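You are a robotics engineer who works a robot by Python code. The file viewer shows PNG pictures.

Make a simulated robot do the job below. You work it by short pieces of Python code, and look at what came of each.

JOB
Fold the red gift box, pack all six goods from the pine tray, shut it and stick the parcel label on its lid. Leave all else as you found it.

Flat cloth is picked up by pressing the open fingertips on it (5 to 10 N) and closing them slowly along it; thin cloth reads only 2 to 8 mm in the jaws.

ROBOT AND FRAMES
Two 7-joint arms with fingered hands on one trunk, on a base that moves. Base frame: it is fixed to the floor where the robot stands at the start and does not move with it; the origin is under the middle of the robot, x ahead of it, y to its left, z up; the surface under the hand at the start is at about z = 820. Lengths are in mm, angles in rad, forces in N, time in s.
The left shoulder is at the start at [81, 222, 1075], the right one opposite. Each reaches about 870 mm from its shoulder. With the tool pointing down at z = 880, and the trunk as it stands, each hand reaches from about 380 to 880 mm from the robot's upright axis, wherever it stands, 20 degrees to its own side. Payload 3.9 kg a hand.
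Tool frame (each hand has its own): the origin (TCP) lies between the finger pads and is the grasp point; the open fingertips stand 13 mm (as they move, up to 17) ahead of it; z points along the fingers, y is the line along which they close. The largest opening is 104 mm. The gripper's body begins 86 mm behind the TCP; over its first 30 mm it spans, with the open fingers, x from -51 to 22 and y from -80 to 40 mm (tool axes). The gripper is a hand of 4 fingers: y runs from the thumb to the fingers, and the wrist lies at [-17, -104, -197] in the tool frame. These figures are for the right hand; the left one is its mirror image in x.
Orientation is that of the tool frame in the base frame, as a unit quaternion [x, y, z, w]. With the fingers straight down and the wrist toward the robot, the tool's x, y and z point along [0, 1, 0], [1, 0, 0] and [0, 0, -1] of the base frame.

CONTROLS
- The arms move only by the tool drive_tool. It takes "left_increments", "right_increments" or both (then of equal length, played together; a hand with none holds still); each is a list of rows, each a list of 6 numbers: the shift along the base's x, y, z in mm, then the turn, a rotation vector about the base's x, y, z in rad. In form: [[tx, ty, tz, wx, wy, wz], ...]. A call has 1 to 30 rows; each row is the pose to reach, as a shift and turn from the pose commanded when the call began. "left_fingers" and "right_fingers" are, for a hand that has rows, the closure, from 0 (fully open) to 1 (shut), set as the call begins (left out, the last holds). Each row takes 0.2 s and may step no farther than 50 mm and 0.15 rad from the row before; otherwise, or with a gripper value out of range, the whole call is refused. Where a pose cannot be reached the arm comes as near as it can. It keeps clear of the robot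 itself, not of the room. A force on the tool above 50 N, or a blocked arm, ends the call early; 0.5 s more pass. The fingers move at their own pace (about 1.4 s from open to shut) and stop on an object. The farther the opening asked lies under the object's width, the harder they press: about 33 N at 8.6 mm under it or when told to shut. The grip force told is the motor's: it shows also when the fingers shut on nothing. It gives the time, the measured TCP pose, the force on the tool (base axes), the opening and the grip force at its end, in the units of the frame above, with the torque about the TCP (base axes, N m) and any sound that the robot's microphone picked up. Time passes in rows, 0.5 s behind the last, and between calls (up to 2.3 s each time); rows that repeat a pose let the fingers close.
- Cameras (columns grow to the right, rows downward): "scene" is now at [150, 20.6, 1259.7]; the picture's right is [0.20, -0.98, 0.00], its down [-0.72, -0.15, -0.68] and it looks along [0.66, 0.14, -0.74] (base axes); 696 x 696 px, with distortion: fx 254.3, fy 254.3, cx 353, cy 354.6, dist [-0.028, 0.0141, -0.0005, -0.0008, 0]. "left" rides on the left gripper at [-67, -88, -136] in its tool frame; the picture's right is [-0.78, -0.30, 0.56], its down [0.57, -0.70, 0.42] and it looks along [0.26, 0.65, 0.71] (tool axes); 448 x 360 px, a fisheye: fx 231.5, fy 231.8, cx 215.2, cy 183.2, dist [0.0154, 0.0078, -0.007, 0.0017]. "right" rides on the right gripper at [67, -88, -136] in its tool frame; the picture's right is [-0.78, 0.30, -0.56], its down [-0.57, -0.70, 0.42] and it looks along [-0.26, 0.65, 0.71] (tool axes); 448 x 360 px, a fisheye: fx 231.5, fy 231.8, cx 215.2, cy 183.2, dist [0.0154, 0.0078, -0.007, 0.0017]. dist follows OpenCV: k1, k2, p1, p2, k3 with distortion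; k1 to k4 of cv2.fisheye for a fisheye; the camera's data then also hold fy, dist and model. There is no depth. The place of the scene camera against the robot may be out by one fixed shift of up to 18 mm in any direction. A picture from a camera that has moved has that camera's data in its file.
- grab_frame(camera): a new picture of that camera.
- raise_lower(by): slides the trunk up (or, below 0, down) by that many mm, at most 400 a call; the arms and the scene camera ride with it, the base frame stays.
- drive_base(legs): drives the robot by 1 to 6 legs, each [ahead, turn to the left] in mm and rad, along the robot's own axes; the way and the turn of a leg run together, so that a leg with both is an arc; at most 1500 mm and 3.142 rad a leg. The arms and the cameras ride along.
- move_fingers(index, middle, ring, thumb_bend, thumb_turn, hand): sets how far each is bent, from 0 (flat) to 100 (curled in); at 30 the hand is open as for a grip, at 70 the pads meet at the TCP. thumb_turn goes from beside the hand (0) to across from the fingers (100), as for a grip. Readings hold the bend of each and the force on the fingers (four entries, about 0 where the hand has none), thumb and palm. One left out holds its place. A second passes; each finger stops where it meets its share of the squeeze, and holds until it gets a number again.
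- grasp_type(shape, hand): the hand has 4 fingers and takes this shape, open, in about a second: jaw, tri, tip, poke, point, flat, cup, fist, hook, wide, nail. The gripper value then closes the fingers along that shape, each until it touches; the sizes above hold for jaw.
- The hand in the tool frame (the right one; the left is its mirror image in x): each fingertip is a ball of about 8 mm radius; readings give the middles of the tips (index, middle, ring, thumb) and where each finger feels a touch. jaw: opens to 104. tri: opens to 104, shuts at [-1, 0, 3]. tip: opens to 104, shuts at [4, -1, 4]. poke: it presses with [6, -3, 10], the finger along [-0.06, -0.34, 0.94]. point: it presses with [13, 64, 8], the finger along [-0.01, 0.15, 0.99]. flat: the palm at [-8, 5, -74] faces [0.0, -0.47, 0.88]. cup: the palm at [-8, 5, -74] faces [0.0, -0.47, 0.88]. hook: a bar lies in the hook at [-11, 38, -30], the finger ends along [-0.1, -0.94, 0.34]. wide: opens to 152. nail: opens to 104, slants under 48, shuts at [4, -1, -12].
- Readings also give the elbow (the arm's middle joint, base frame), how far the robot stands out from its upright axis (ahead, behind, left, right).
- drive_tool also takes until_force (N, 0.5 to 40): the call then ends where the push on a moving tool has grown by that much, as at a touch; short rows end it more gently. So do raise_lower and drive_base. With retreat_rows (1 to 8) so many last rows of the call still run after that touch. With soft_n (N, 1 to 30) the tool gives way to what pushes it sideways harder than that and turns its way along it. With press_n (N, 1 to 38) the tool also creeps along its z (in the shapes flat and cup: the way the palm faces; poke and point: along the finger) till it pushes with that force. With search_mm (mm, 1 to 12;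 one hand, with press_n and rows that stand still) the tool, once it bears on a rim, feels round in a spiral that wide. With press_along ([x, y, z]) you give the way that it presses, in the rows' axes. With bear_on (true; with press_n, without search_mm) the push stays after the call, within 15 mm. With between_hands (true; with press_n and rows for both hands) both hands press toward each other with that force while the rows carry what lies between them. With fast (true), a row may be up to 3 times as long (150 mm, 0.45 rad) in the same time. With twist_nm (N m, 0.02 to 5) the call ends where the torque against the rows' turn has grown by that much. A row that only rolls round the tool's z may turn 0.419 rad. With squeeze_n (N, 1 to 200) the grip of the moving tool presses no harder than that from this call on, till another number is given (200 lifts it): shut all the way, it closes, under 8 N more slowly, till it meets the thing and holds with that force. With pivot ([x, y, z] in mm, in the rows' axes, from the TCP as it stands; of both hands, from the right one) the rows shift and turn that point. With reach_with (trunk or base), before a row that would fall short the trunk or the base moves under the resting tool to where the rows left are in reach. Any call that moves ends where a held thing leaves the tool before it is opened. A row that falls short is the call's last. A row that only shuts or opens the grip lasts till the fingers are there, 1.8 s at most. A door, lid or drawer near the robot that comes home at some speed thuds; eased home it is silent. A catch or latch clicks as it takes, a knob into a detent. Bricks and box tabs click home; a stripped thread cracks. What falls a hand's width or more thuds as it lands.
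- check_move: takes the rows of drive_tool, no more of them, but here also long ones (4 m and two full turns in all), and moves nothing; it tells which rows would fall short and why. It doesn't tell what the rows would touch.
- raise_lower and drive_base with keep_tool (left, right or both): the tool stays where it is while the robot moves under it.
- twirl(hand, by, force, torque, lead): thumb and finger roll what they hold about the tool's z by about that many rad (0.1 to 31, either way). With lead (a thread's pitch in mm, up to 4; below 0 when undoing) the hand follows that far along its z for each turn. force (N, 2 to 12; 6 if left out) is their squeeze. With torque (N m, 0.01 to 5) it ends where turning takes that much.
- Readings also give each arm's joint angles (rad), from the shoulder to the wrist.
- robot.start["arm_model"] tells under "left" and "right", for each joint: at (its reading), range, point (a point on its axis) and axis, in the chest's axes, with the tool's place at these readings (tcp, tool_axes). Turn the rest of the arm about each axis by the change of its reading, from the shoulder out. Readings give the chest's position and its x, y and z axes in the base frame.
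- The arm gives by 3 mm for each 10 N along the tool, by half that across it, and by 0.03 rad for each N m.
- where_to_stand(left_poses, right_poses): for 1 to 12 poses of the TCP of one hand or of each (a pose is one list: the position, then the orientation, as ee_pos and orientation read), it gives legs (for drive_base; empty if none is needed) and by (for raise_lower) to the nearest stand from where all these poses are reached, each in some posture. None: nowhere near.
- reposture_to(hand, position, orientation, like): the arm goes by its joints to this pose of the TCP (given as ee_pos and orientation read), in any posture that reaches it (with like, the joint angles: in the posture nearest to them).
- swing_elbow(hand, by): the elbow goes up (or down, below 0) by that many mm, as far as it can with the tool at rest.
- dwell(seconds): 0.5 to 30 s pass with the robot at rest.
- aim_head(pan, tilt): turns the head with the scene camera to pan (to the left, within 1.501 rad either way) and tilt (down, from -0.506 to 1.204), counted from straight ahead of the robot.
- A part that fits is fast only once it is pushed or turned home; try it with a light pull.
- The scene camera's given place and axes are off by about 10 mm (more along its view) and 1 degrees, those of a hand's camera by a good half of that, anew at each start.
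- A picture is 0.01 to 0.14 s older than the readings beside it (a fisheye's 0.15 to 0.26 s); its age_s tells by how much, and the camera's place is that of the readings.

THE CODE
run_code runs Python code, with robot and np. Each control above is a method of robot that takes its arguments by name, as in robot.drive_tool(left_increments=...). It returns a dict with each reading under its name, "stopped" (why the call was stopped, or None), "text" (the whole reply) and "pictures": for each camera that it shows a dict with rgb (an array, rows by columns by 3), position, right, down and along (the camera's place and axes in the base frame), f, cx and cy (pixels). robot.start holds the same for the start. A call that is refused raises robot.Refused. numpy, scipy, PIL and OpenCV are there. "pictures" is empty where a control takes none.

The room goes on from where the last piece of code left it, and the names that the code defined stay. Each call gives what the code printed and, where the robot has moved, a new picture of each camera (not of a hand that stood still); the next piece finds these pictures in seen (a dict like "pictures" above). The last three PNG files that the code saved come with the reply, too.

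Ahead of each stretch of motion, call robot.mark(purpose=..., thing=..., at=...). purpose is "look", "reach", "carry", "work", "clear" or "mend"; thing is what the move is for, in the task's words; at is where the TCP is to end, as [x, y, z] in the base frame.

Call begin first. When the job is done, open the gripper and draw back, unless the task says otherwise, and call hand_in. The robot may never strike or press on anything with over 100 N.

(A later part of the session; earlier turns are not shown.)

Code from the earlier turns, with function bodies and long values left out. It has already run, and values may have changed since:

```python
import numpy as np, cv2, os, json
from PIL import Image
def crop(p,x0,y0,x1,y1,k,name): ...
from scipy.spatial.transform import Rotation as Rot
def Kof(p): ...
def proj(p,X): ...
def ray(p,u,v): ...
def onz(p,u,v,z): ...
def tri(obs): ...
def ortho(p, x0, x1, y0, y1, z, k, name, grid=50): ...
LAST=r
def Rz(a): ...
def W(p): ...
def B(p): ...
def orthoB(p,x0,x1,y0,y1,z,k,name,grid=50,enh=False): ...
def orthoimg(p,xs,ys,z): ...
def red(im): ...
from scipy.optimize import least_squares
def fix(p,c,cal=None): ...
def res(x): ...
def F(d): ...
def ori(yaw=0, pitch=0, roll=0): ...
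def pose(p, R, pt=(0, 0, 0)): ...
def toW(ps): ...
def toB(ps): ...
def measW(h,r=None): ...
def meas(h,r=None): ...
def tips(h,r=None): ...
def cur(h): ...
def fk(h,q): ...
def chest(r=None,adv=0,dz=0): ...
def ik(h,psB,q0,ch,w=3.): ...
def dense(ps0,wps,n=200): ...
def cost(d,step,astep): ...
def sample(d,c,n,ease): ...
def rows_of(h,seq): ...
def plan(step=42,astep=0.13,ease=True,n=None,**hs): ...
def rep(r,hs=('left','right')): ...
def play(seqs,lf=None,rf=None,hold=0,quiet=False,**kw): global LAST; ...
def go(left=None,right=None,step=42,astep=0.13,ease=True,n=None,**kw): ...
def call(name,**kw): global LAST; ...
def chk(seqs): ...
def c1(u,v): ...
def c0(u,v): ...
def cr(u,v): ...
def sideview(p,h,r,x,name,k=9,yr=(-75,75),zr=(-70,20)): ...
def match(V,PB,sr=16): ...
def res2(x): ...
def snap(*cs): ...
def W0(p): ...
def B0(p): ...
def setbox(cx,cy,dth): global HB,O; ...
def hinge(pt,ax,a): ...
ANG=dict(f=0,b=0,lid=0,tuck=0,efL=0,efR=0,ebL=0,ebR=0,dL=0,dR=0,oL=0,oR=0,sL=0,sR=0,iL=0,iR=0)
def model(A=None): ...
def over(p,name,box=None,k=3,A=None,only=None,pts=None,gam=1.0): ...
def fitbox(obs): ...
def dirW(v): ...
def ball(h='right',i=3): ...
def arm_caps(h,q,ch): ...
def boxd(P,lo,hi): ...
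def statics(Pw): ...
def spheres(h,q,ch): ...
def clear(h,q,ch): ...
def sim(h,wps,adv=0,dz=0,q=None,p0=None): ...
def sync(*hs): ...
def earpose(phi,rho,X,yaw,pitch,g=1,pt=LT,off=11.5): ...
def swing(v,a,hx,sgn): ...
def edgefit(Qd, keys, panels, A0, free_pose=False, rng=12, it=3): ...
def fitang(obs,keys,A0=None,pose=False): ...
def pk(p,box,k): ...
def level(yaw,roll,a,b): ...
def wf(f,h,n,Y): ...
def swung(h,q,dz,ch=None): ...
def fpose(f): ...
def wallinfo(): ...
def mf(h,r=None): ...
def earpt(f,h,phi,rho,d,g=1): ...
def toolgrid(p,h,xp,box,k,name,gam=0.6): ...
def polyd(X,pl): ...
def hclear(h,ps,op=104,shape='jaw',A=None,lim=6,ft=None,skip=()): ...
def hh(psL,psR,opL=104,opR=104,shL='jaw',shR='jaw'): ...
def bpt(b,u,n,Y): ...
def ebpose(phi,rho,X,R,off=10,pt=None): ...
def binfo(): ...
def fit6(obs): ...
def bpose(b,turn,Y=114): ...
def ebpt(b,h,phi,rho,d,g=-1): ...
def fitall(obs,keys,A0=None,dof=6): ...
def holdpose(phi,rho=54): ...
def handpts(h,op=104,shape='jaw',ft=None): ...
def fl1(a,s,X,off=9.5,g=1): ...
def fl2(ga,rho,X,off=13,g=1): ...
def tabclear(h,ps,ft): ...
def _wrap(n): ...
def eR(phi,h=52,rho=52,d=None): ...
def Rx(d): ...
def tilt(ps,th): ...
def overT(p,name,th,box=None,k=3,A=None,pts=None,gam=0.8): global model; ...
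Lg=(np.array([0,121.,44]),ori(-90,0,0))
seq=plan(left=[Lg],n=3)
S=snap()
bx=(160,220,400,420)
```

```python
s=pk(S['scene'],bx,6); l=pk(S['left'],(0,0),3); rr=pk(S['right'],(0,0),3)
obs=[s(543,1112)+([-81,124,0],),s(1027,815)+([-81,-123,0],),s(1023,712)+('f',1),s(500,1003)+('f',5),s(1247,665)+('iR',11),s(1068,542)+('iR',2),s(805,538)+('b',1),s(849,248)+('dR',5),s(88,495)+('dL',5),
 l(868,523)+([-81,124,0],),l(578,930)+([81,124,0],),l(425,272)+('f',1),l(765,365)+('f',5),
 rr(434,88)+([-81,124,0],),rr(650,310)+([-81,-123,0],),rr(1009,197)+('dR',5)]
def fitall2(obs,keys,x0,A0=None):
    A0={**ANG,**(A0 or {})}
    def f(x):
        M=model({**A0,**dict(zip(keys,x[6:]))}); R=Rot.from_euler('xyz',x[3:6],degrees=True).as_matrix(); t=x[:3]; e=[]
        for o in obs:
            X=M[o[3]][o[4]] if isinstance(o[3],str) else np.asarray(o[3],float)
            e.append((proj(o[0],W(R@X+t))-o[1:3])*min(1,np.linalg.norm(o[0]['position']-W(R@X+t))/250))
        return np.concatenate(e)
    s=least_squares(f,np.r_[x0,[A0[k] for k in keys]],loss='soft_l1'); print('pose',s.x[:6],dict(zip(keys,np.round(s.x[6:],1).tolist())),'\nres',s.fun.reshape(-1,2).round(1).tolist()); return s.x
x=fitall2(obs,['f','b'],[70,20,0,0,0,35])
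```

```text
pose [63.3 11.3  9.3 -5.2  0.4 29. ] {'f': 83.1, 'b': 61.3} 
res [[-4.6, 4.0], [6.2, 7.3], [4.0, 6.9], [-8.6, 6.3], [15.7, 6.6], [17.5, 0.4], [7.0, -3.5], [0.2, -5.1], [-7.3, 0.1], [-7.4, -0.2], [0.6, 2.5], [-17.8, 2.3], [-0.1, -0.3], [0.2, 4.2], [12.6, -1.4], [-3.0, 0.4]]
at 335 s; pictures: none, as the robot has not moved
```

```python
def fitall2(obs,keys,x0,A0=None,loss='linear',quiet=False):
    A0={**ANG,**(A0 or {})}
    def f(x):
        M=model({**A0,**dict(zip(keys,x[6:]))}); R=Rot.from_euler('xyz',x[3:6],degrees=True).as_matrix(); t=x[:3]; e=[]
        for o in obs:
            X=M[o[3]][o[4]] if isinstance(o[3],str) else np.asarray(o[3],float)
            e.append((proj(o[0],W(R@X+t))-np.array(o[1:3]))*min(1,np.linalg.norm(o[0]['position']-W(R@X+t))/250))
        return np.concatenate(e)
    s=least_squares(f,np.r_[x0,[A0[k] for k in keys]].astype(float),loss=loss,diff_step=None,x_scale=1.0)
    if not quiet: print('pose',s.x[:6],dict(zip(keys,np.round(s.x[6:],1).tolist())),'\nres',s.fun.reshape(-1,2).round(1).tolist(),s.status,s.nfev)
    return s.x
x=fitall2(obs[:9],['f','b'],[70,20,0,0,0,35])
x=fitall2(obs[9:],[],[70,20,0,0,0,35])
for o in obs[:2]+obs[4:6]+obs[9:11]+obs[13:15]: print(B(onz(o[0],o[1],o[2],W([0,0,1])[2])) if True else 0)
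```

```text
pose [115.7  33.8 -27.   -0.3  -1.6  36.7] {'f': 83.0, 'b': 75.8} 
res [[1.1, -4.7], [-0.6, 0.9], [-0.0, 1.7], [2.2, -2.6], [0.3, 3.0], [2.2, 0.9], [1.3, -1.9], [-0.8, 0.5], [-4.7, 3.1]] 2 8
pose [51.3  9.4  1.2 -0.4  2.  24.5] {} 
res [[0.1, 0.1], [0.2, -0.1], [-3.6, 0.3], [-0.7, 0.2], [-1.6, -0.1], [-4.0, 1.3], [1.7, -1.0]] 2 5
[-58.4  70.7   1. ]
[  99.  -117.1    1. ]
[ 204.4 -229.5    1. ]
[ 315.7 -136.5    1. ]
[-73.7  87.2   1. ]
[ 71.3 156.7   1. ]
[-67.7 101.5   1. ]
[  48.  -117.3    1. ]
at 335 s; pictures: none, as the robot has not moved
```

```python
r=call('dwell',seconds=0.8); rep(r,('left',)); print(tips('left'),LAST['left_bend'])
S=snap()
bx=(160,220,400,420)
Image.fromarray(S['scene']['rgb'][bx[1]:bx[3],bx[0]:bx[2]]).resize((240*6,200*6),Image.LANCZOS).save('s.png')
Image.fromarray(S['left']['rgb']).resize((448*3,360*3),Image.LANCZOS).save('l.png')
Image.fromarray(S['right']['rgb']).resize((448*3,360*3),Image.LANCZOS).save('r.png')
```

```text
left_mean force [-0.34, 0.89, 1.49]
   left_touch [[-12.4, 22.1, 4.0], [8.3, 4.9, 8.1], None, [-1.9, 1.2, 2.6]]
   right_mean force [-0.08, 0.0, 0.14]
t=336.1 left: tcp [  1.  122.8  45.4] dev [1.  1.8 1.4] F [-0.5  1.   2.1] w 3.5 ff [9.6, 27.3, 0.0, 0.0, 37.9, 0.1] elb [-313.3  313.2  291.3]
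[[ -7.3  96.4  40.6]
 [ 12.7 115.3  38.1]
 [ 32.9 110.   46.9]
 [ -4.2 127.   43.2]] [56.0, 67.0, 67.0, 70.0, 100.0]
at 336 s; pictures: scene, s.png, l.png, r.png
```

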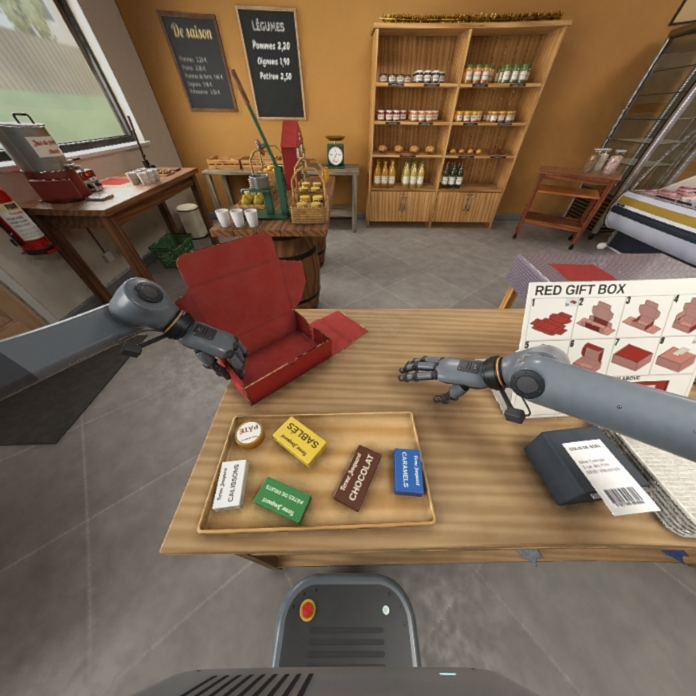

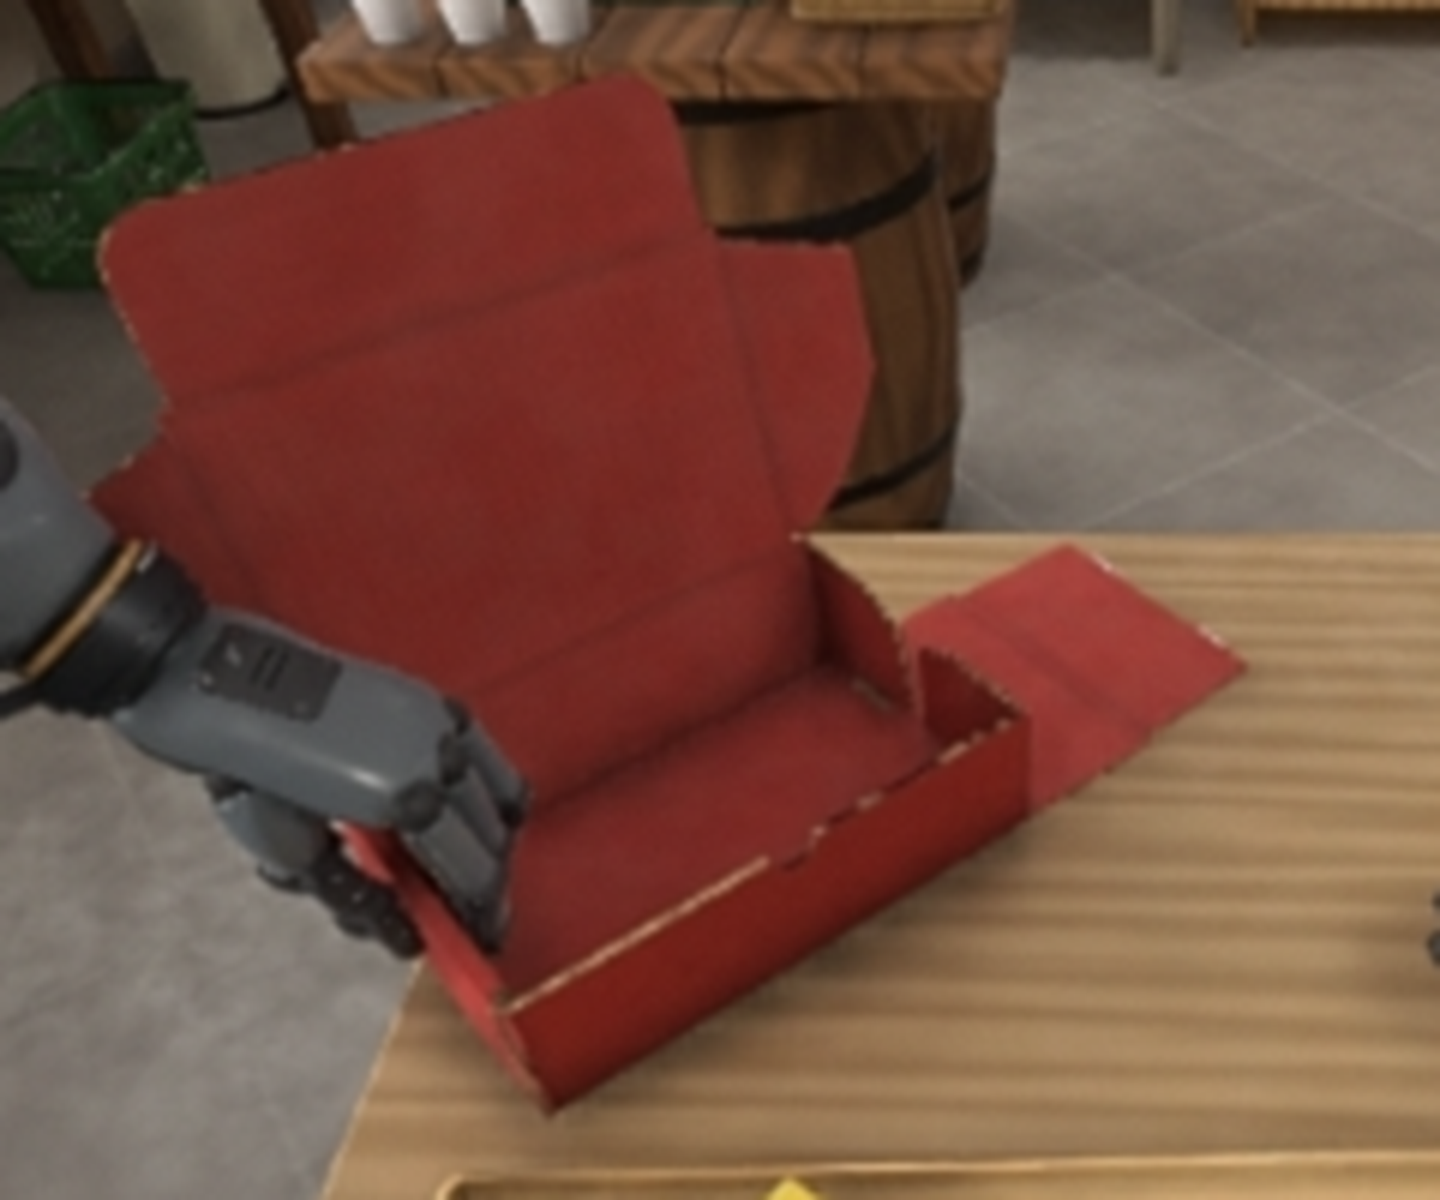

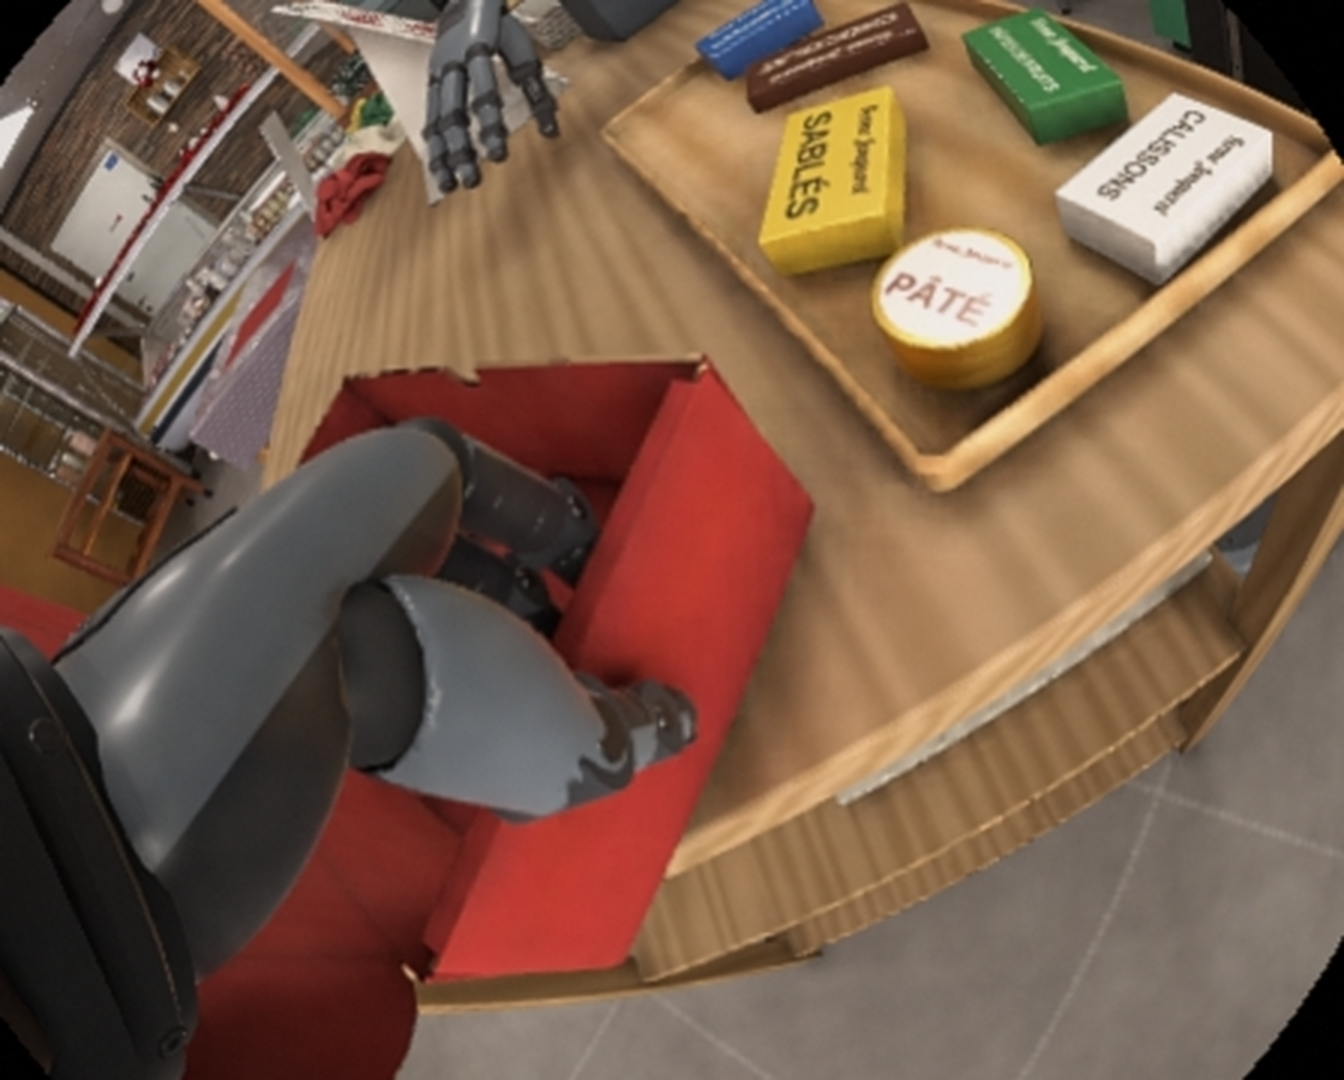

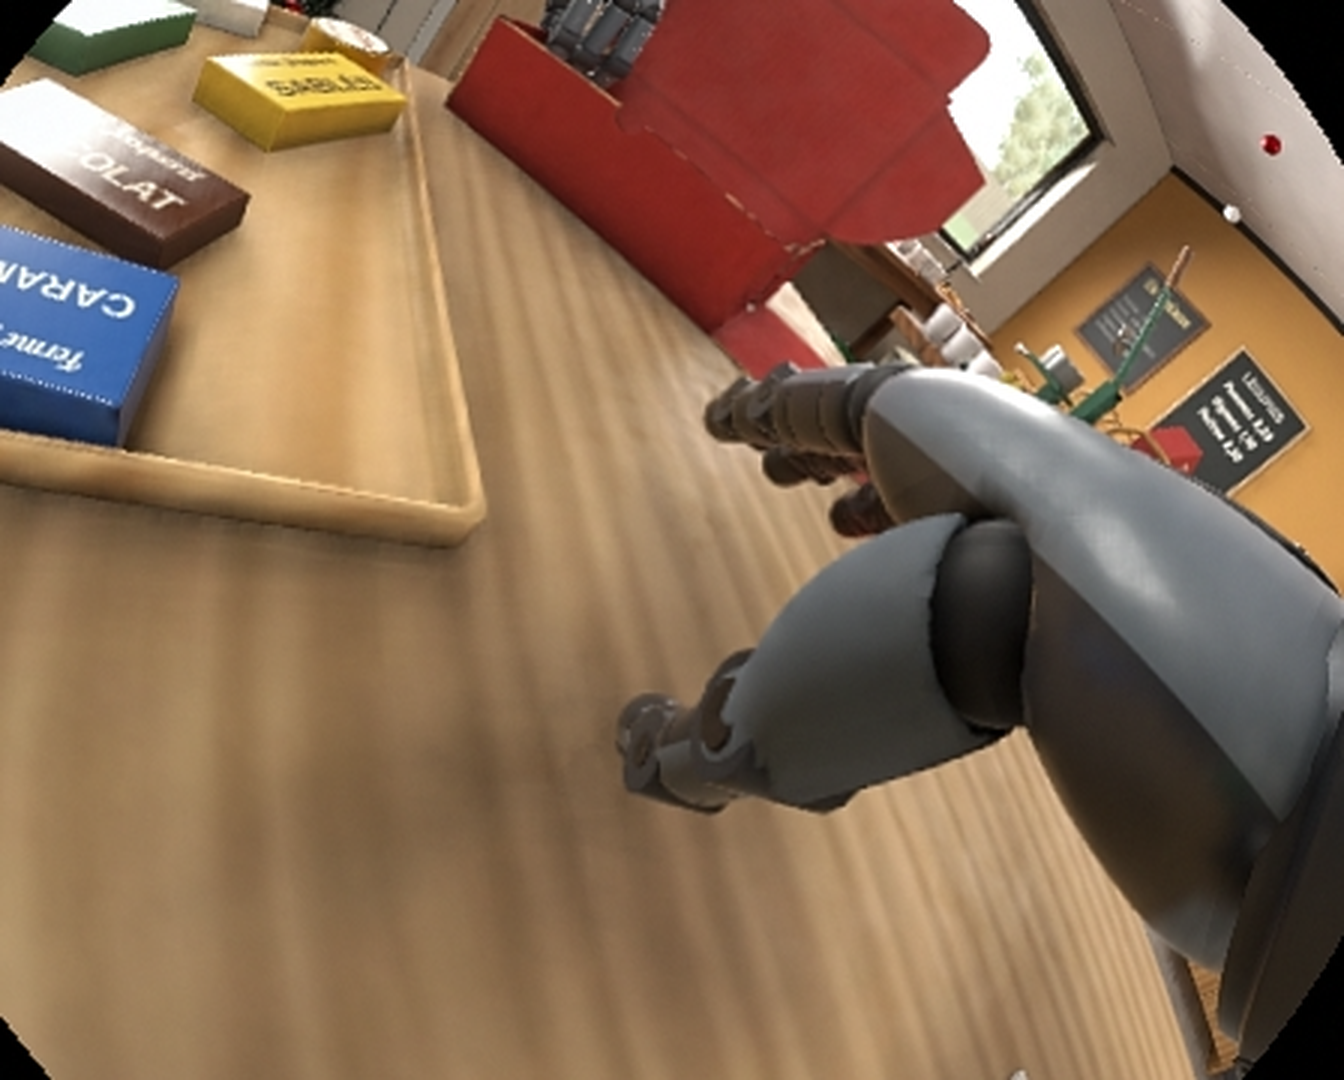

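```python
s=pk(S['scene'],bx,6); l=pk(S['left'],(0,0),3); rr=pk(S['right'],(0,0),3)
obs=[s(551,1115)+([-81,124,0],),s(1030,817)+([-81,-123,0],),s(1027,714)+('f',1),s(507,1012)+('f',5),s(1249,667)+('iR',11),s(1070,543)+('iR',2),s(807,538)+('b',1),s(852,249)+('dR',5),s(91,496)+('dL',5),
 l(815,508)+([-81,124,0],),l(628,962)+([81,124,0],),l(346,378)+('f',1),l(702,360)+('f',5),
 rr(445,103)+([-81,124,0],),rr(709,333)+([-81,-123,0],),rr(985,181)+('dR',5),rr(500,17)+('f',5)]
x=fitall2(obs,['f','b'],[70,20,0,0,0,35],loss='soft_l1')
Rb=Rot.from_euler('xyz',x[3:6],degrees=True).as_matrix(); tb=x[:3]
pL,RL=cur('left'); print('pinch in box',Rb.T@(meas('left')[0]-tb))
```

```text
pose [79.3 26.2 -2.   0.1  1.  40.3] {'f': 84.3, 'b': 85.3} 
res [[-0.5, 1.3], [0.6, 0.6], [0.4, -0.9], [-0.4, -0.3], [1.1, 0.4], [-0.2, 0.6], [-0.2, -0.1], [-0.2, 0.3], [-14.1, 10.5], [0.2, -0.0], [-0.9, 1.6], [-1.9, -0.2], [-0.1, -0.8], [-0.6, 1.6], [0.3, 3.2], [0.3, 1.9], [-0.0, -0.0]] 2 14
pinch in box [  2.1 124.4  47.2]
at 336 s; pictures: none, as the robot has not moved
```

```python
Rb=Rz(np.radians(40.3)); tb=np.array([79.3,26.2,0.])
pL,RL=cur('left'); rel=(Rb.T@(pL-tb),Rb.T@RL); print(rel[0])
print(hclear('left',rel,op=12,lim=25))
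def overP(p,name,Rb,tb,box=None,k=3,A=None,pts=None,gam=0.8):
    global model
    m0=model
    model=lambda A=None:{n:tb+v@Rb.T for n,v in m0(A).items()}
    try: over(p,name,box=box,k=k,A=A,pts=pts,gam=gam)
    finally: model=m0
overP(S['scene'],'s.png',Rb,tb,box=(140,220,400,420),k=5)
back=(rel[0]+[4,0,0],rel[1])
sim('left',[back,tilt(back,24)])
chk({'left':[back,tilt(back,24)]})
```

```text
[  0.8 123.6  44. ]
{'idx1-efL': 11, 'idx2-efL': 3, 'idx3-efL': -1, 'idxT-efL': -6, 'mid1-efL': 24, 'mid2-efL': 15, 'mid3-efL': 11, 'midT-efL': 7, 'th2-efL': 25, 'th3-efL': 19, 'thT-efL': 13, 'idx2-ebL': 23, 'idx3-ebL': 17, 'idxT-ebL': 12, 'mid2-ebL': 20, 'mid3-ebL': 14, 'midT-ebL': 7, 'ring3-ebL': 23, 'ringT-ebL': 18, 'th1-ebL': 21, 'th2-ebL': 13, 'th3-ebL': 9, 'thT-ebL': 4, 'wrist-dL': -7, 'idx1-oL': 12, 'idx2-oL': 5, 'idx3-oL': 1, 'idxT-oL': -4, 'mid1-oL': 25, 'mid2-oL': 17, 'mid3-oL': 13, 'midT-oL': 8, 'ringT-oL': 20, 'th1-oL': 17, 'th2-oL': 11, 'th3-oL': 7, 'thT-oL': 2, 'idx1-sL': 6, 'idx2-sL': 9, 'idx3-sL': 18, 'mid1-sL': 18, 'mid2-sL': 20, 'mid3-sL': 24, 'th1-sL': 17, 'th2-sL': 13, 'th3-sL': 16, 'idx1-iL': 6, 'idx2-iL': -2, 'idx3-iL': -6, 'idxT-iL': -8, 'mid1-iL': 18, 'mid2-iL': 10, 'mid3-iL': 6, 'midT-iL': 1, 'ring2-iL': 23, 'ring3-iL': 18, 'ringT-iL': 13, 'th1-iL': 23, 'th2-iL': 18, 'th3-iL': 14, 'thT-iL': 9}
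left [  4.8 123.6  44. ] err 0.0/0.0 q [1.02, 0.96, -1.11, 0.86, -1.13, 1.72, 0.95] elb0 [-349.9  425.5  291.1] {}
left [  4.8 141.6  40.6] err 0.0/0.0 q [0.94, 0.86, -1.01, 0.52, -0.91, 1.9, 0.6] elb0 [-348.6  410.5  259.9] {}
every row is in reach
left fingertips at the last pose, as now bent (base frame): [[905.0, 610.0, 864.0], [931.0, 603.0, 860.0], [940.0, 588.0, 875.0], [931.0, 623.0, 857.0]]
at 336 s; pictures: scene, s.png
```

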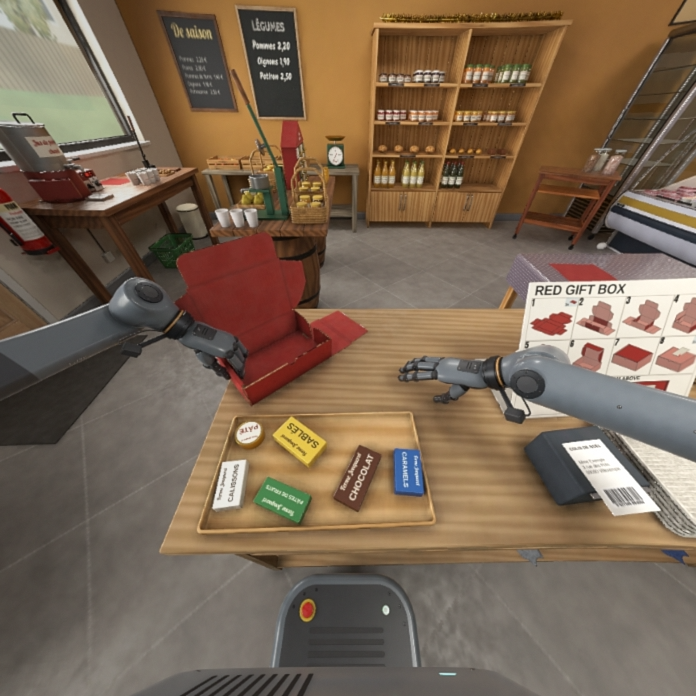

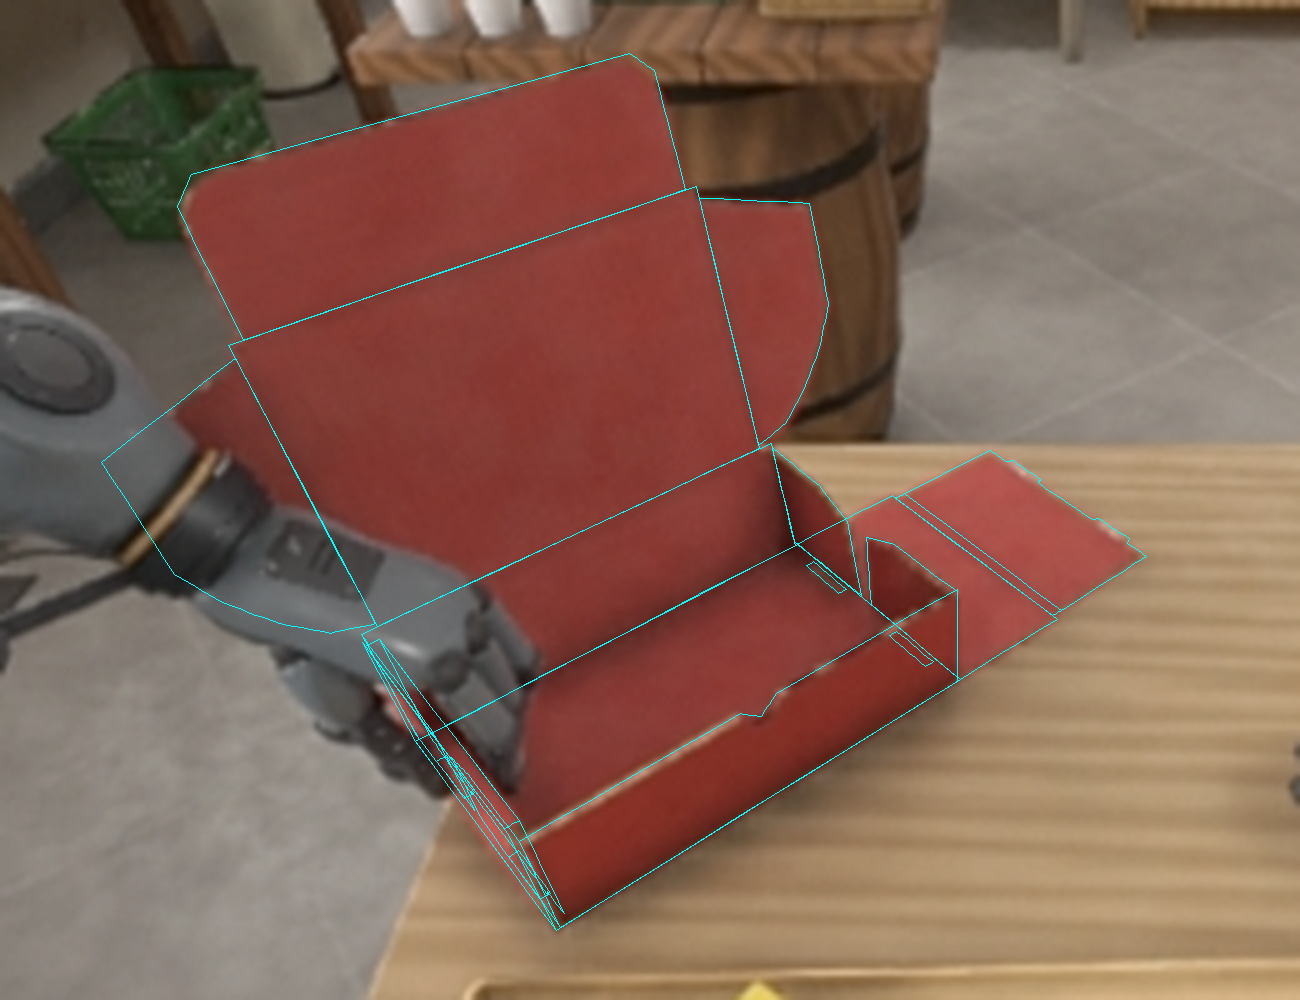

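```python
back=(rel[0]+[2,-1,0],rel[1])
robot.mark(purpose='mend',thing='red gift box (swing it back square and tilt it so its right flap lifts)',at=[float(v) for v in W(tilt(back,21)[0])])
pL,RL=cur('left')
lw=[(pL+[0,0,2],Rz(np.radians(-10))@RL),(back[0]+[0,0,2],Rz(np.radians(-30))@RL),(back[0]+[0,0,1],back[1]),tilt(back,8),tilt(back,15),tilt(back,21)]
pR,RR=cur('right')
r=go(left=lw,right=[(pR+[0,-10,0],RR)],astep=0.075)
print(tips('left'),LAST['left_bend'],tips('right'))
r=call('dwell',seconds=0.5)
S=snap()
PIV=np.array([0,123.5,0.])
overP(S['scene'],'s.png',Rx(-14),PIV-Rx(-14)@PIV+[2,-1,0],box=(170,240,450,430),k=5)
overP(S['right'],'r.png',Rx(-14),PIV-Rx(-14)@PIV+[2,-1,0],k=3)
```

```text
left_touch [[-11.6, 23.4, 3.3], [8.5, 9.1, 7.2], [26.2, 0.6, -2.9], [2.3, 3.2, 1.5]]
   left joints allow a turn about the tool's z of [3.84, -2.094]
   right joints allow a turn about the tool's z of [0.0, -3.142]
t=340.6 left: tcp [  3.5 139.1  42.2] dev [0.6 0.7 0.4] F [2.2 1.3 0.1] w 4.5 ff [8.5, 36.2, 0.3, 0.0, 45.3, 0.1] elb [-253.7  249.1  263.9]
t=340.6 right: tcp [ -71.3 -373.3   29.8] dev [1.5 2.1 0.5] F [ 0.8 -0.4 -0.4] w 80.1 ff [0.1, 0.1, 0.0, 0.1, 0.0, 0.0] elb [-437.4 -647.1  317.2]
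[[-20.1 122.8  43.6]
 [  4.7 120.8  41. ]
 [ 22.3 116.3  51.9]
 [  3.4 139.4  40.6]] [55.0, 64.0, 71.0, 70.0, 100.0] [[ -38.  -298.3   60. ]
 [ -11.7 -306.9   56.2]
 [   5.  -327.3   60.3]
 [ -75.5 -379.    26.1]]
at 341 s; pictures: scene, right, left, s.png, r.png
```

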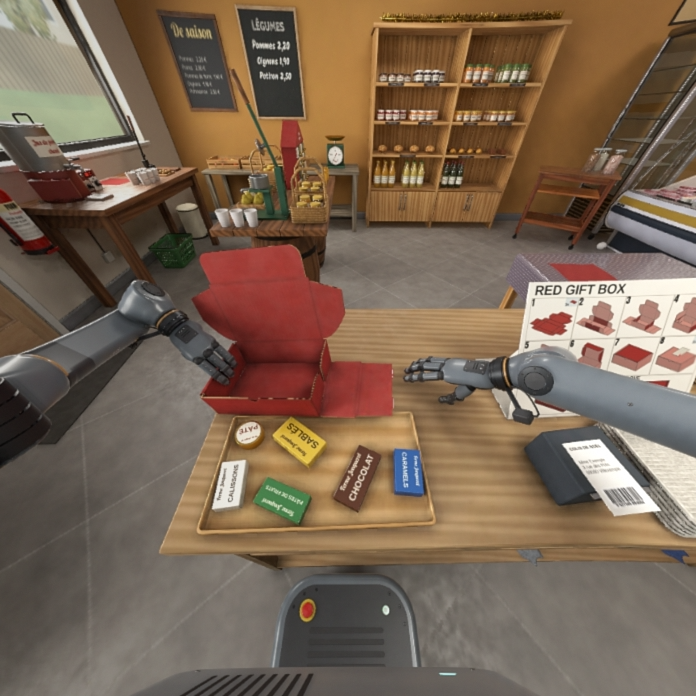

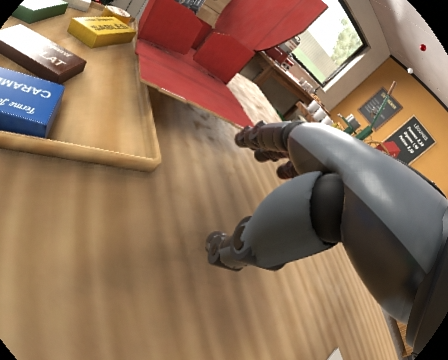

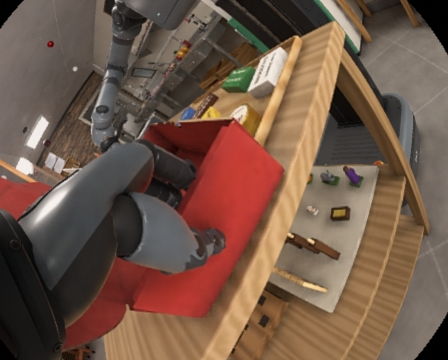

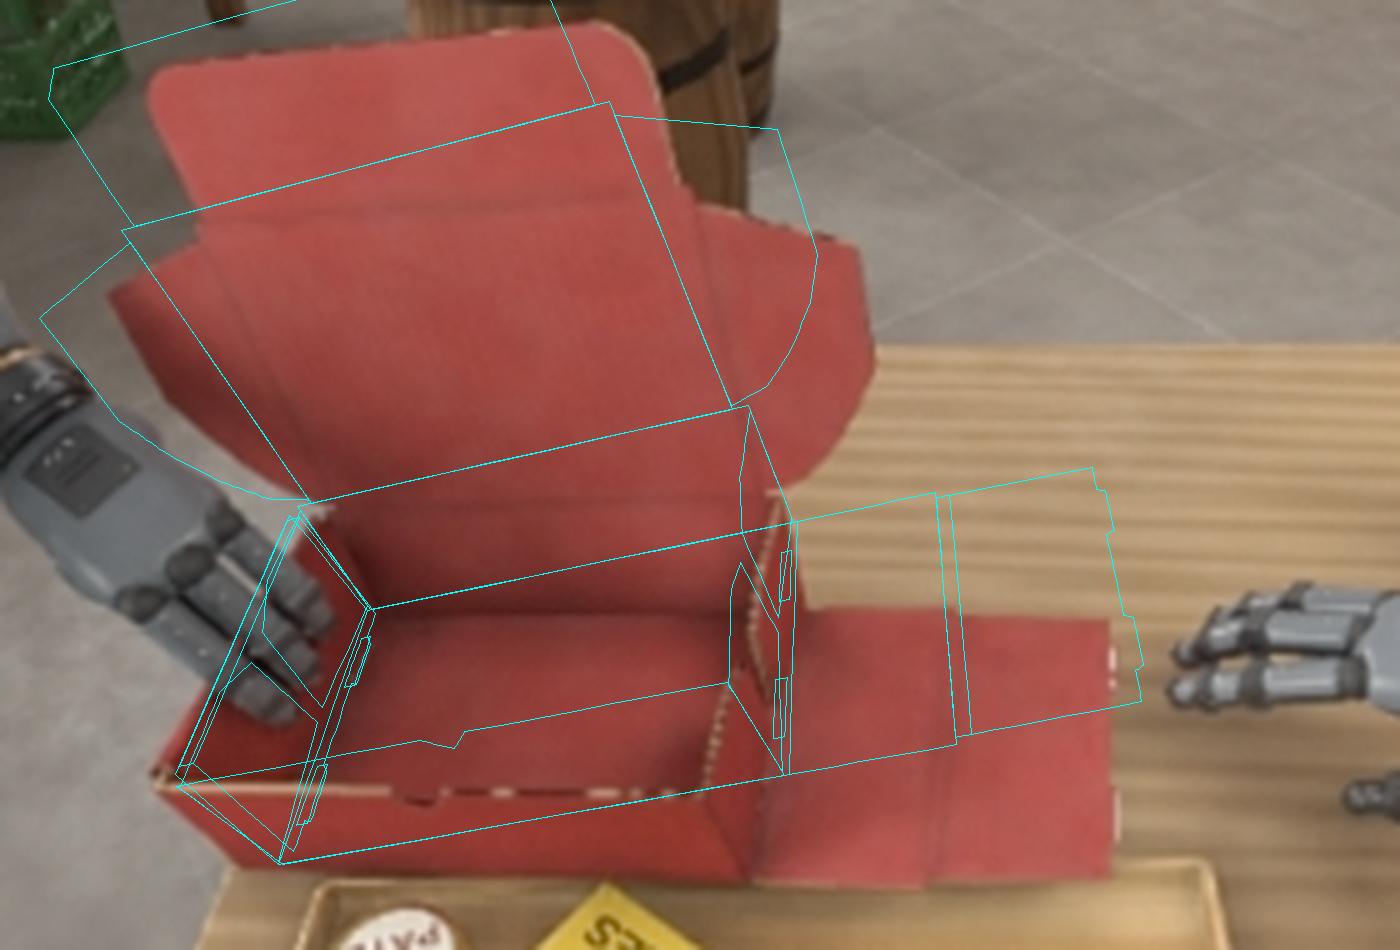

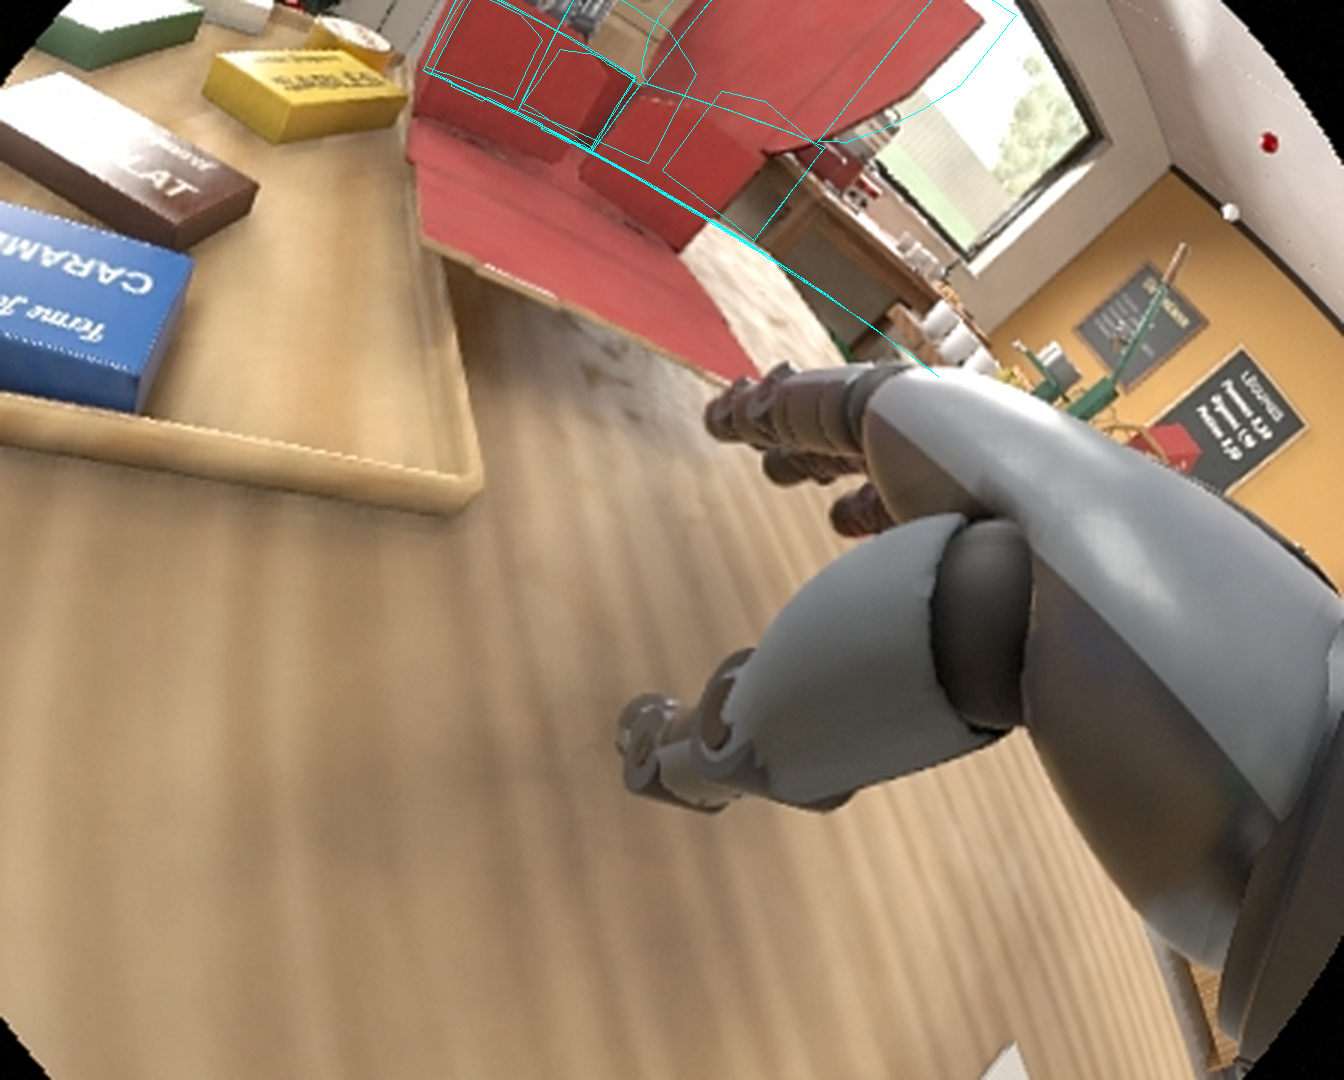

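```python
s=pk(S['scene'],(170,240),5); rr=pk(S['right'],(0,0),3)
obs=[s(236,866)+([-81,124,0],),s(752,880)+([-81,-123,0],),s(706,795)+('f',1),s(158,787)+('f',5),s(1112,877)+('iR',11),s(1109,620)+('iR',2),s(783,493)+('b',1),s(858,246)+('dR',5),s(108,292)+('dL',5),s(925,888)+('oR',3),s(806,608)+([81,-123,0],),
 rr(406,158)+('oR',3),rr(422,239)+('iR',11),rr(680,253)+([81,-123,0],),rr(768,152)+('b',1),rr(982,16)+('dR',5)]
x=fitall2(obs,['f','b','oR'],[0,0,12,-6,0,-8],loss='soft_l1')
Rb=Rot.from_euler('xyz',x[3:6],degrees=True).as_matrix(); tb=x[:3]
M=model({'oR':x[8]}); print((tb+M['iR']@Rb.T)[[2,6,7,11]]); print(tb+M['base']@Rb.T)
print([B(W0([a,b,18])) for a,b in [(-159,-116),(-193,283)]])
```

```text
pose [-17.1   9.2  15.9  -7.8  -0.3  -8.5] {'f': 86.0, 'b': 85.3, 'oR': -0.8} 
res [[0.1, 1.2], [-0.0, 1.5], [-0.7, -0.2], [-1.9, -0.5], [0.7, 1.5], [1.1, -0.6], [-0.4, 0.3], [-0.6, -0.3], [-2.1, -0.4], [-0.5, 0.2], [1.3, 0.5], [1.7, 0.3], [-0.4, -0.2], [0.3, 3.5], [0.1, 2.1], [0.6, -0.3]] 2 16
[[  16.5 -273.3   53.6]
 [ -31.9 -266.1   53.4]
 [ -83.4 -258.5   53.1]
 [-131.8 -251.3   52.9]]
[[-114.2  -99.3   34.2]
 [  44.1 -122.9   34.9]
 [  80.1  118.2    1.6]
 [ -78.2  141.7    0.8]]
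[array([-105.5, -302.8,   18. ]), array([-104.6,   97.6,   18. ])]
at 341 s; pictures: none, as the robot has not moved
```

```python
RM10=np.array(LAST['right_fingertips'][1]); FT=[tuple(v) for v in LAST['right_fingertips']]
sc=[pose([-20,-296,33],ori(57,4,0),RM10),pose([-22,-272,30],ori(59,4,0),RM10),pose([-22,-250,36],ori(60,7,0),RM10),pose([-20,-238,50],ori(60,12,0),RM10)]
nx=[pose([-14,-224,72],ori(60,18,0),RM10),pose([-8,-203,98],ori(62,24,0),RM10),pose(fl1(70,128,-4,10,-1),ori(68,31,0),RM10),pose(fl1(90,128,0,9.5,-1),ori(75,36,0),RM10),pose(fl2(185,56,0,11,-1),ori(86,35,0),RM10)]
sim('right',sc+nx)
for w in sc+nx[:3]: print((w[0]+np.array(FT)@w[1].T).round().tolist())
```

```text
right [ -79.4 -366.3   18.9] err 0.0/0.0 q [0.49, 1.42, -0.82, 2.14, 1.52, -0.64, -0.35] elb0 [-445.2 -481.5  310.2] {'board': (55, 'wrist')}
right [ -78.9 -344.4   15.9] err 0.0/0.0 q [0.52, 1.37, -0.85, 2.14, 1.47, -0.66, -0.32] elb0 [-435.2 -475.7  298. ] {}
right [ -77.2 -322.6   17.1] err 0.0/0.0 q [0.51, 1.33, -0.85, 2.15, 1.45, -0.63, -0.32] elb0 [-431.8 -472.3  288.5] {'goods': (59, 'palm')}
right [ -74.2 -308.9   23.3] err 0.0/0.0 q [0.48, 1.33, -0.83, 2.16, 1.48, -0.55, -0.36] elb0 [-435.6 -472.8  284.3] {}
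right [ -66.6 -292.    36.2] err 0.0/0.0 q [0.46, 1.31, -0.8, 2.16, 1.54, -0.48, -0.42] elb0 [-437.1 -471.7  277.9] {}
right [ -56.2 -269.1   53.5] err 0.0/0.0 q [0.45, 1.25, -0.74, 2.13, 1.67, -0.47, -0.55] elb0 [-432.3 -465.4  263.6] {}
right [ -42.8 -241.4   64.8] err 0.1/0.1 q [0.42, 1.08, -0.62, 2.01, 1.89, -0.59, -0.85] elb0 [-422.9 -444.2  224.8] {'board': (58, 'wrist')}
right [ -29.2 -197.1   69.6] err 0.0/0.0 q [0.49, 0.9, -0.61, 1.86, 1.98, -0.72, -1.02] elb0 [-396.2 -408.2  194.5] {}
right [ -16.4 -132.8   22.9] err 0.0/0.0 q [0.64, 0.64, -0.7, 1.55, 1.99, -0.9, -1.21] elb0 [-350.2 -337.8  172.1] {'printer': (37, 'upper'), 'goods': (30, 'cam'), 'table': (58, 'hand')}
[[-46.0, -288.0, 38.0], [-20.0, -296.0, 33.0], [-2.0, -315.0, 38.0], [-84.0, -374.0, 16.0]]
[[-49.0, -265.0, 35.0], [-22.0, -272.0, 30.0], [-4.0, -291.0, 35.0], [-84.0, -352.0, 13.0]]
[[-49.0, -243.0, 40.0], [-22.0, -250.0, 36.0], [-4.0, -269.0, 41.0], [-82.0, -330.0, 14.0]]
[[-47.0, -231.0, 54.0], [-20.0, -238.0, 50.0], [-2.0, -257.0, 54.0], [-78.0, -316.0, 19.0]]
[[-41.0, -218.0, 75.0], [-14.0, -224.0, 72.0], [4.0, -243.0, 75.0], [-71.0, -299.0, 31.0]]
[[-35.0, -198.0, 100.0], [-8.0, -203.0, 98.0], [11.0, -222.0, 100.0], [-60.0, -276.0, 48.0]]
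[[-32.0, -174.0, 120.0], [-4.0, -176.0, 119.0], [16.0, -193.0, 120.0], [-45.0, -248.0, 58.0]]
at 341 s; pictures: none, as the robot has not moved
```

```python
robot.mark(purpose='work',thing='right side flap of the red gift box (scoop it up)',at=[float(v) for v in W(nx[0][0])])
r=go(right=sc+nx[:1],step=16)
print(tips('right'),mf('left'),LAST['left_finger forces'])
S=snap()
Image.fromarray(S['scene']['rgb'][240:430,170:450]).resize((280*5,190*5),Image.LANCZOS).save('s.png')
Image.fromarray(S['right']['rgb']).resize((448*3,360*3),Image.LANCZOS).save('r.png')
```

```text
left_touch [[-12.2, 21.5, 2.9], [8.8, 8.4, 7.4], None, [2.0, 3.5, 2.6]]
   right_touch [None, [-9.1, 78.7, -56.0], None, None]
   right joints allow a turn about the tool's z of [0.0, -3.142]
t=343.2 right: tcp [ -68.3 -289.9   36.6] dev [-1.7  2.1  0.4] F [ 0.1 -0.6 -0.8] w 80.6 ff [0.0, 0.9, 0.0, 0.0, 0.1, 0.1] elb [-408.6 -631.9  280. ]
[[ -42.7 -215.5   74.9]
 [ -15.9 -219.8   75.2]
 [   2.5 -241.    74.9]
 [ -72.3 -296.9   31.8]] [-0.4  1.1 -0.2] [4.9, 34.6, 0.3, 0.0, 40.7, 0.0]
at 343 s; pictures: scene, right, s.png, r.png
```

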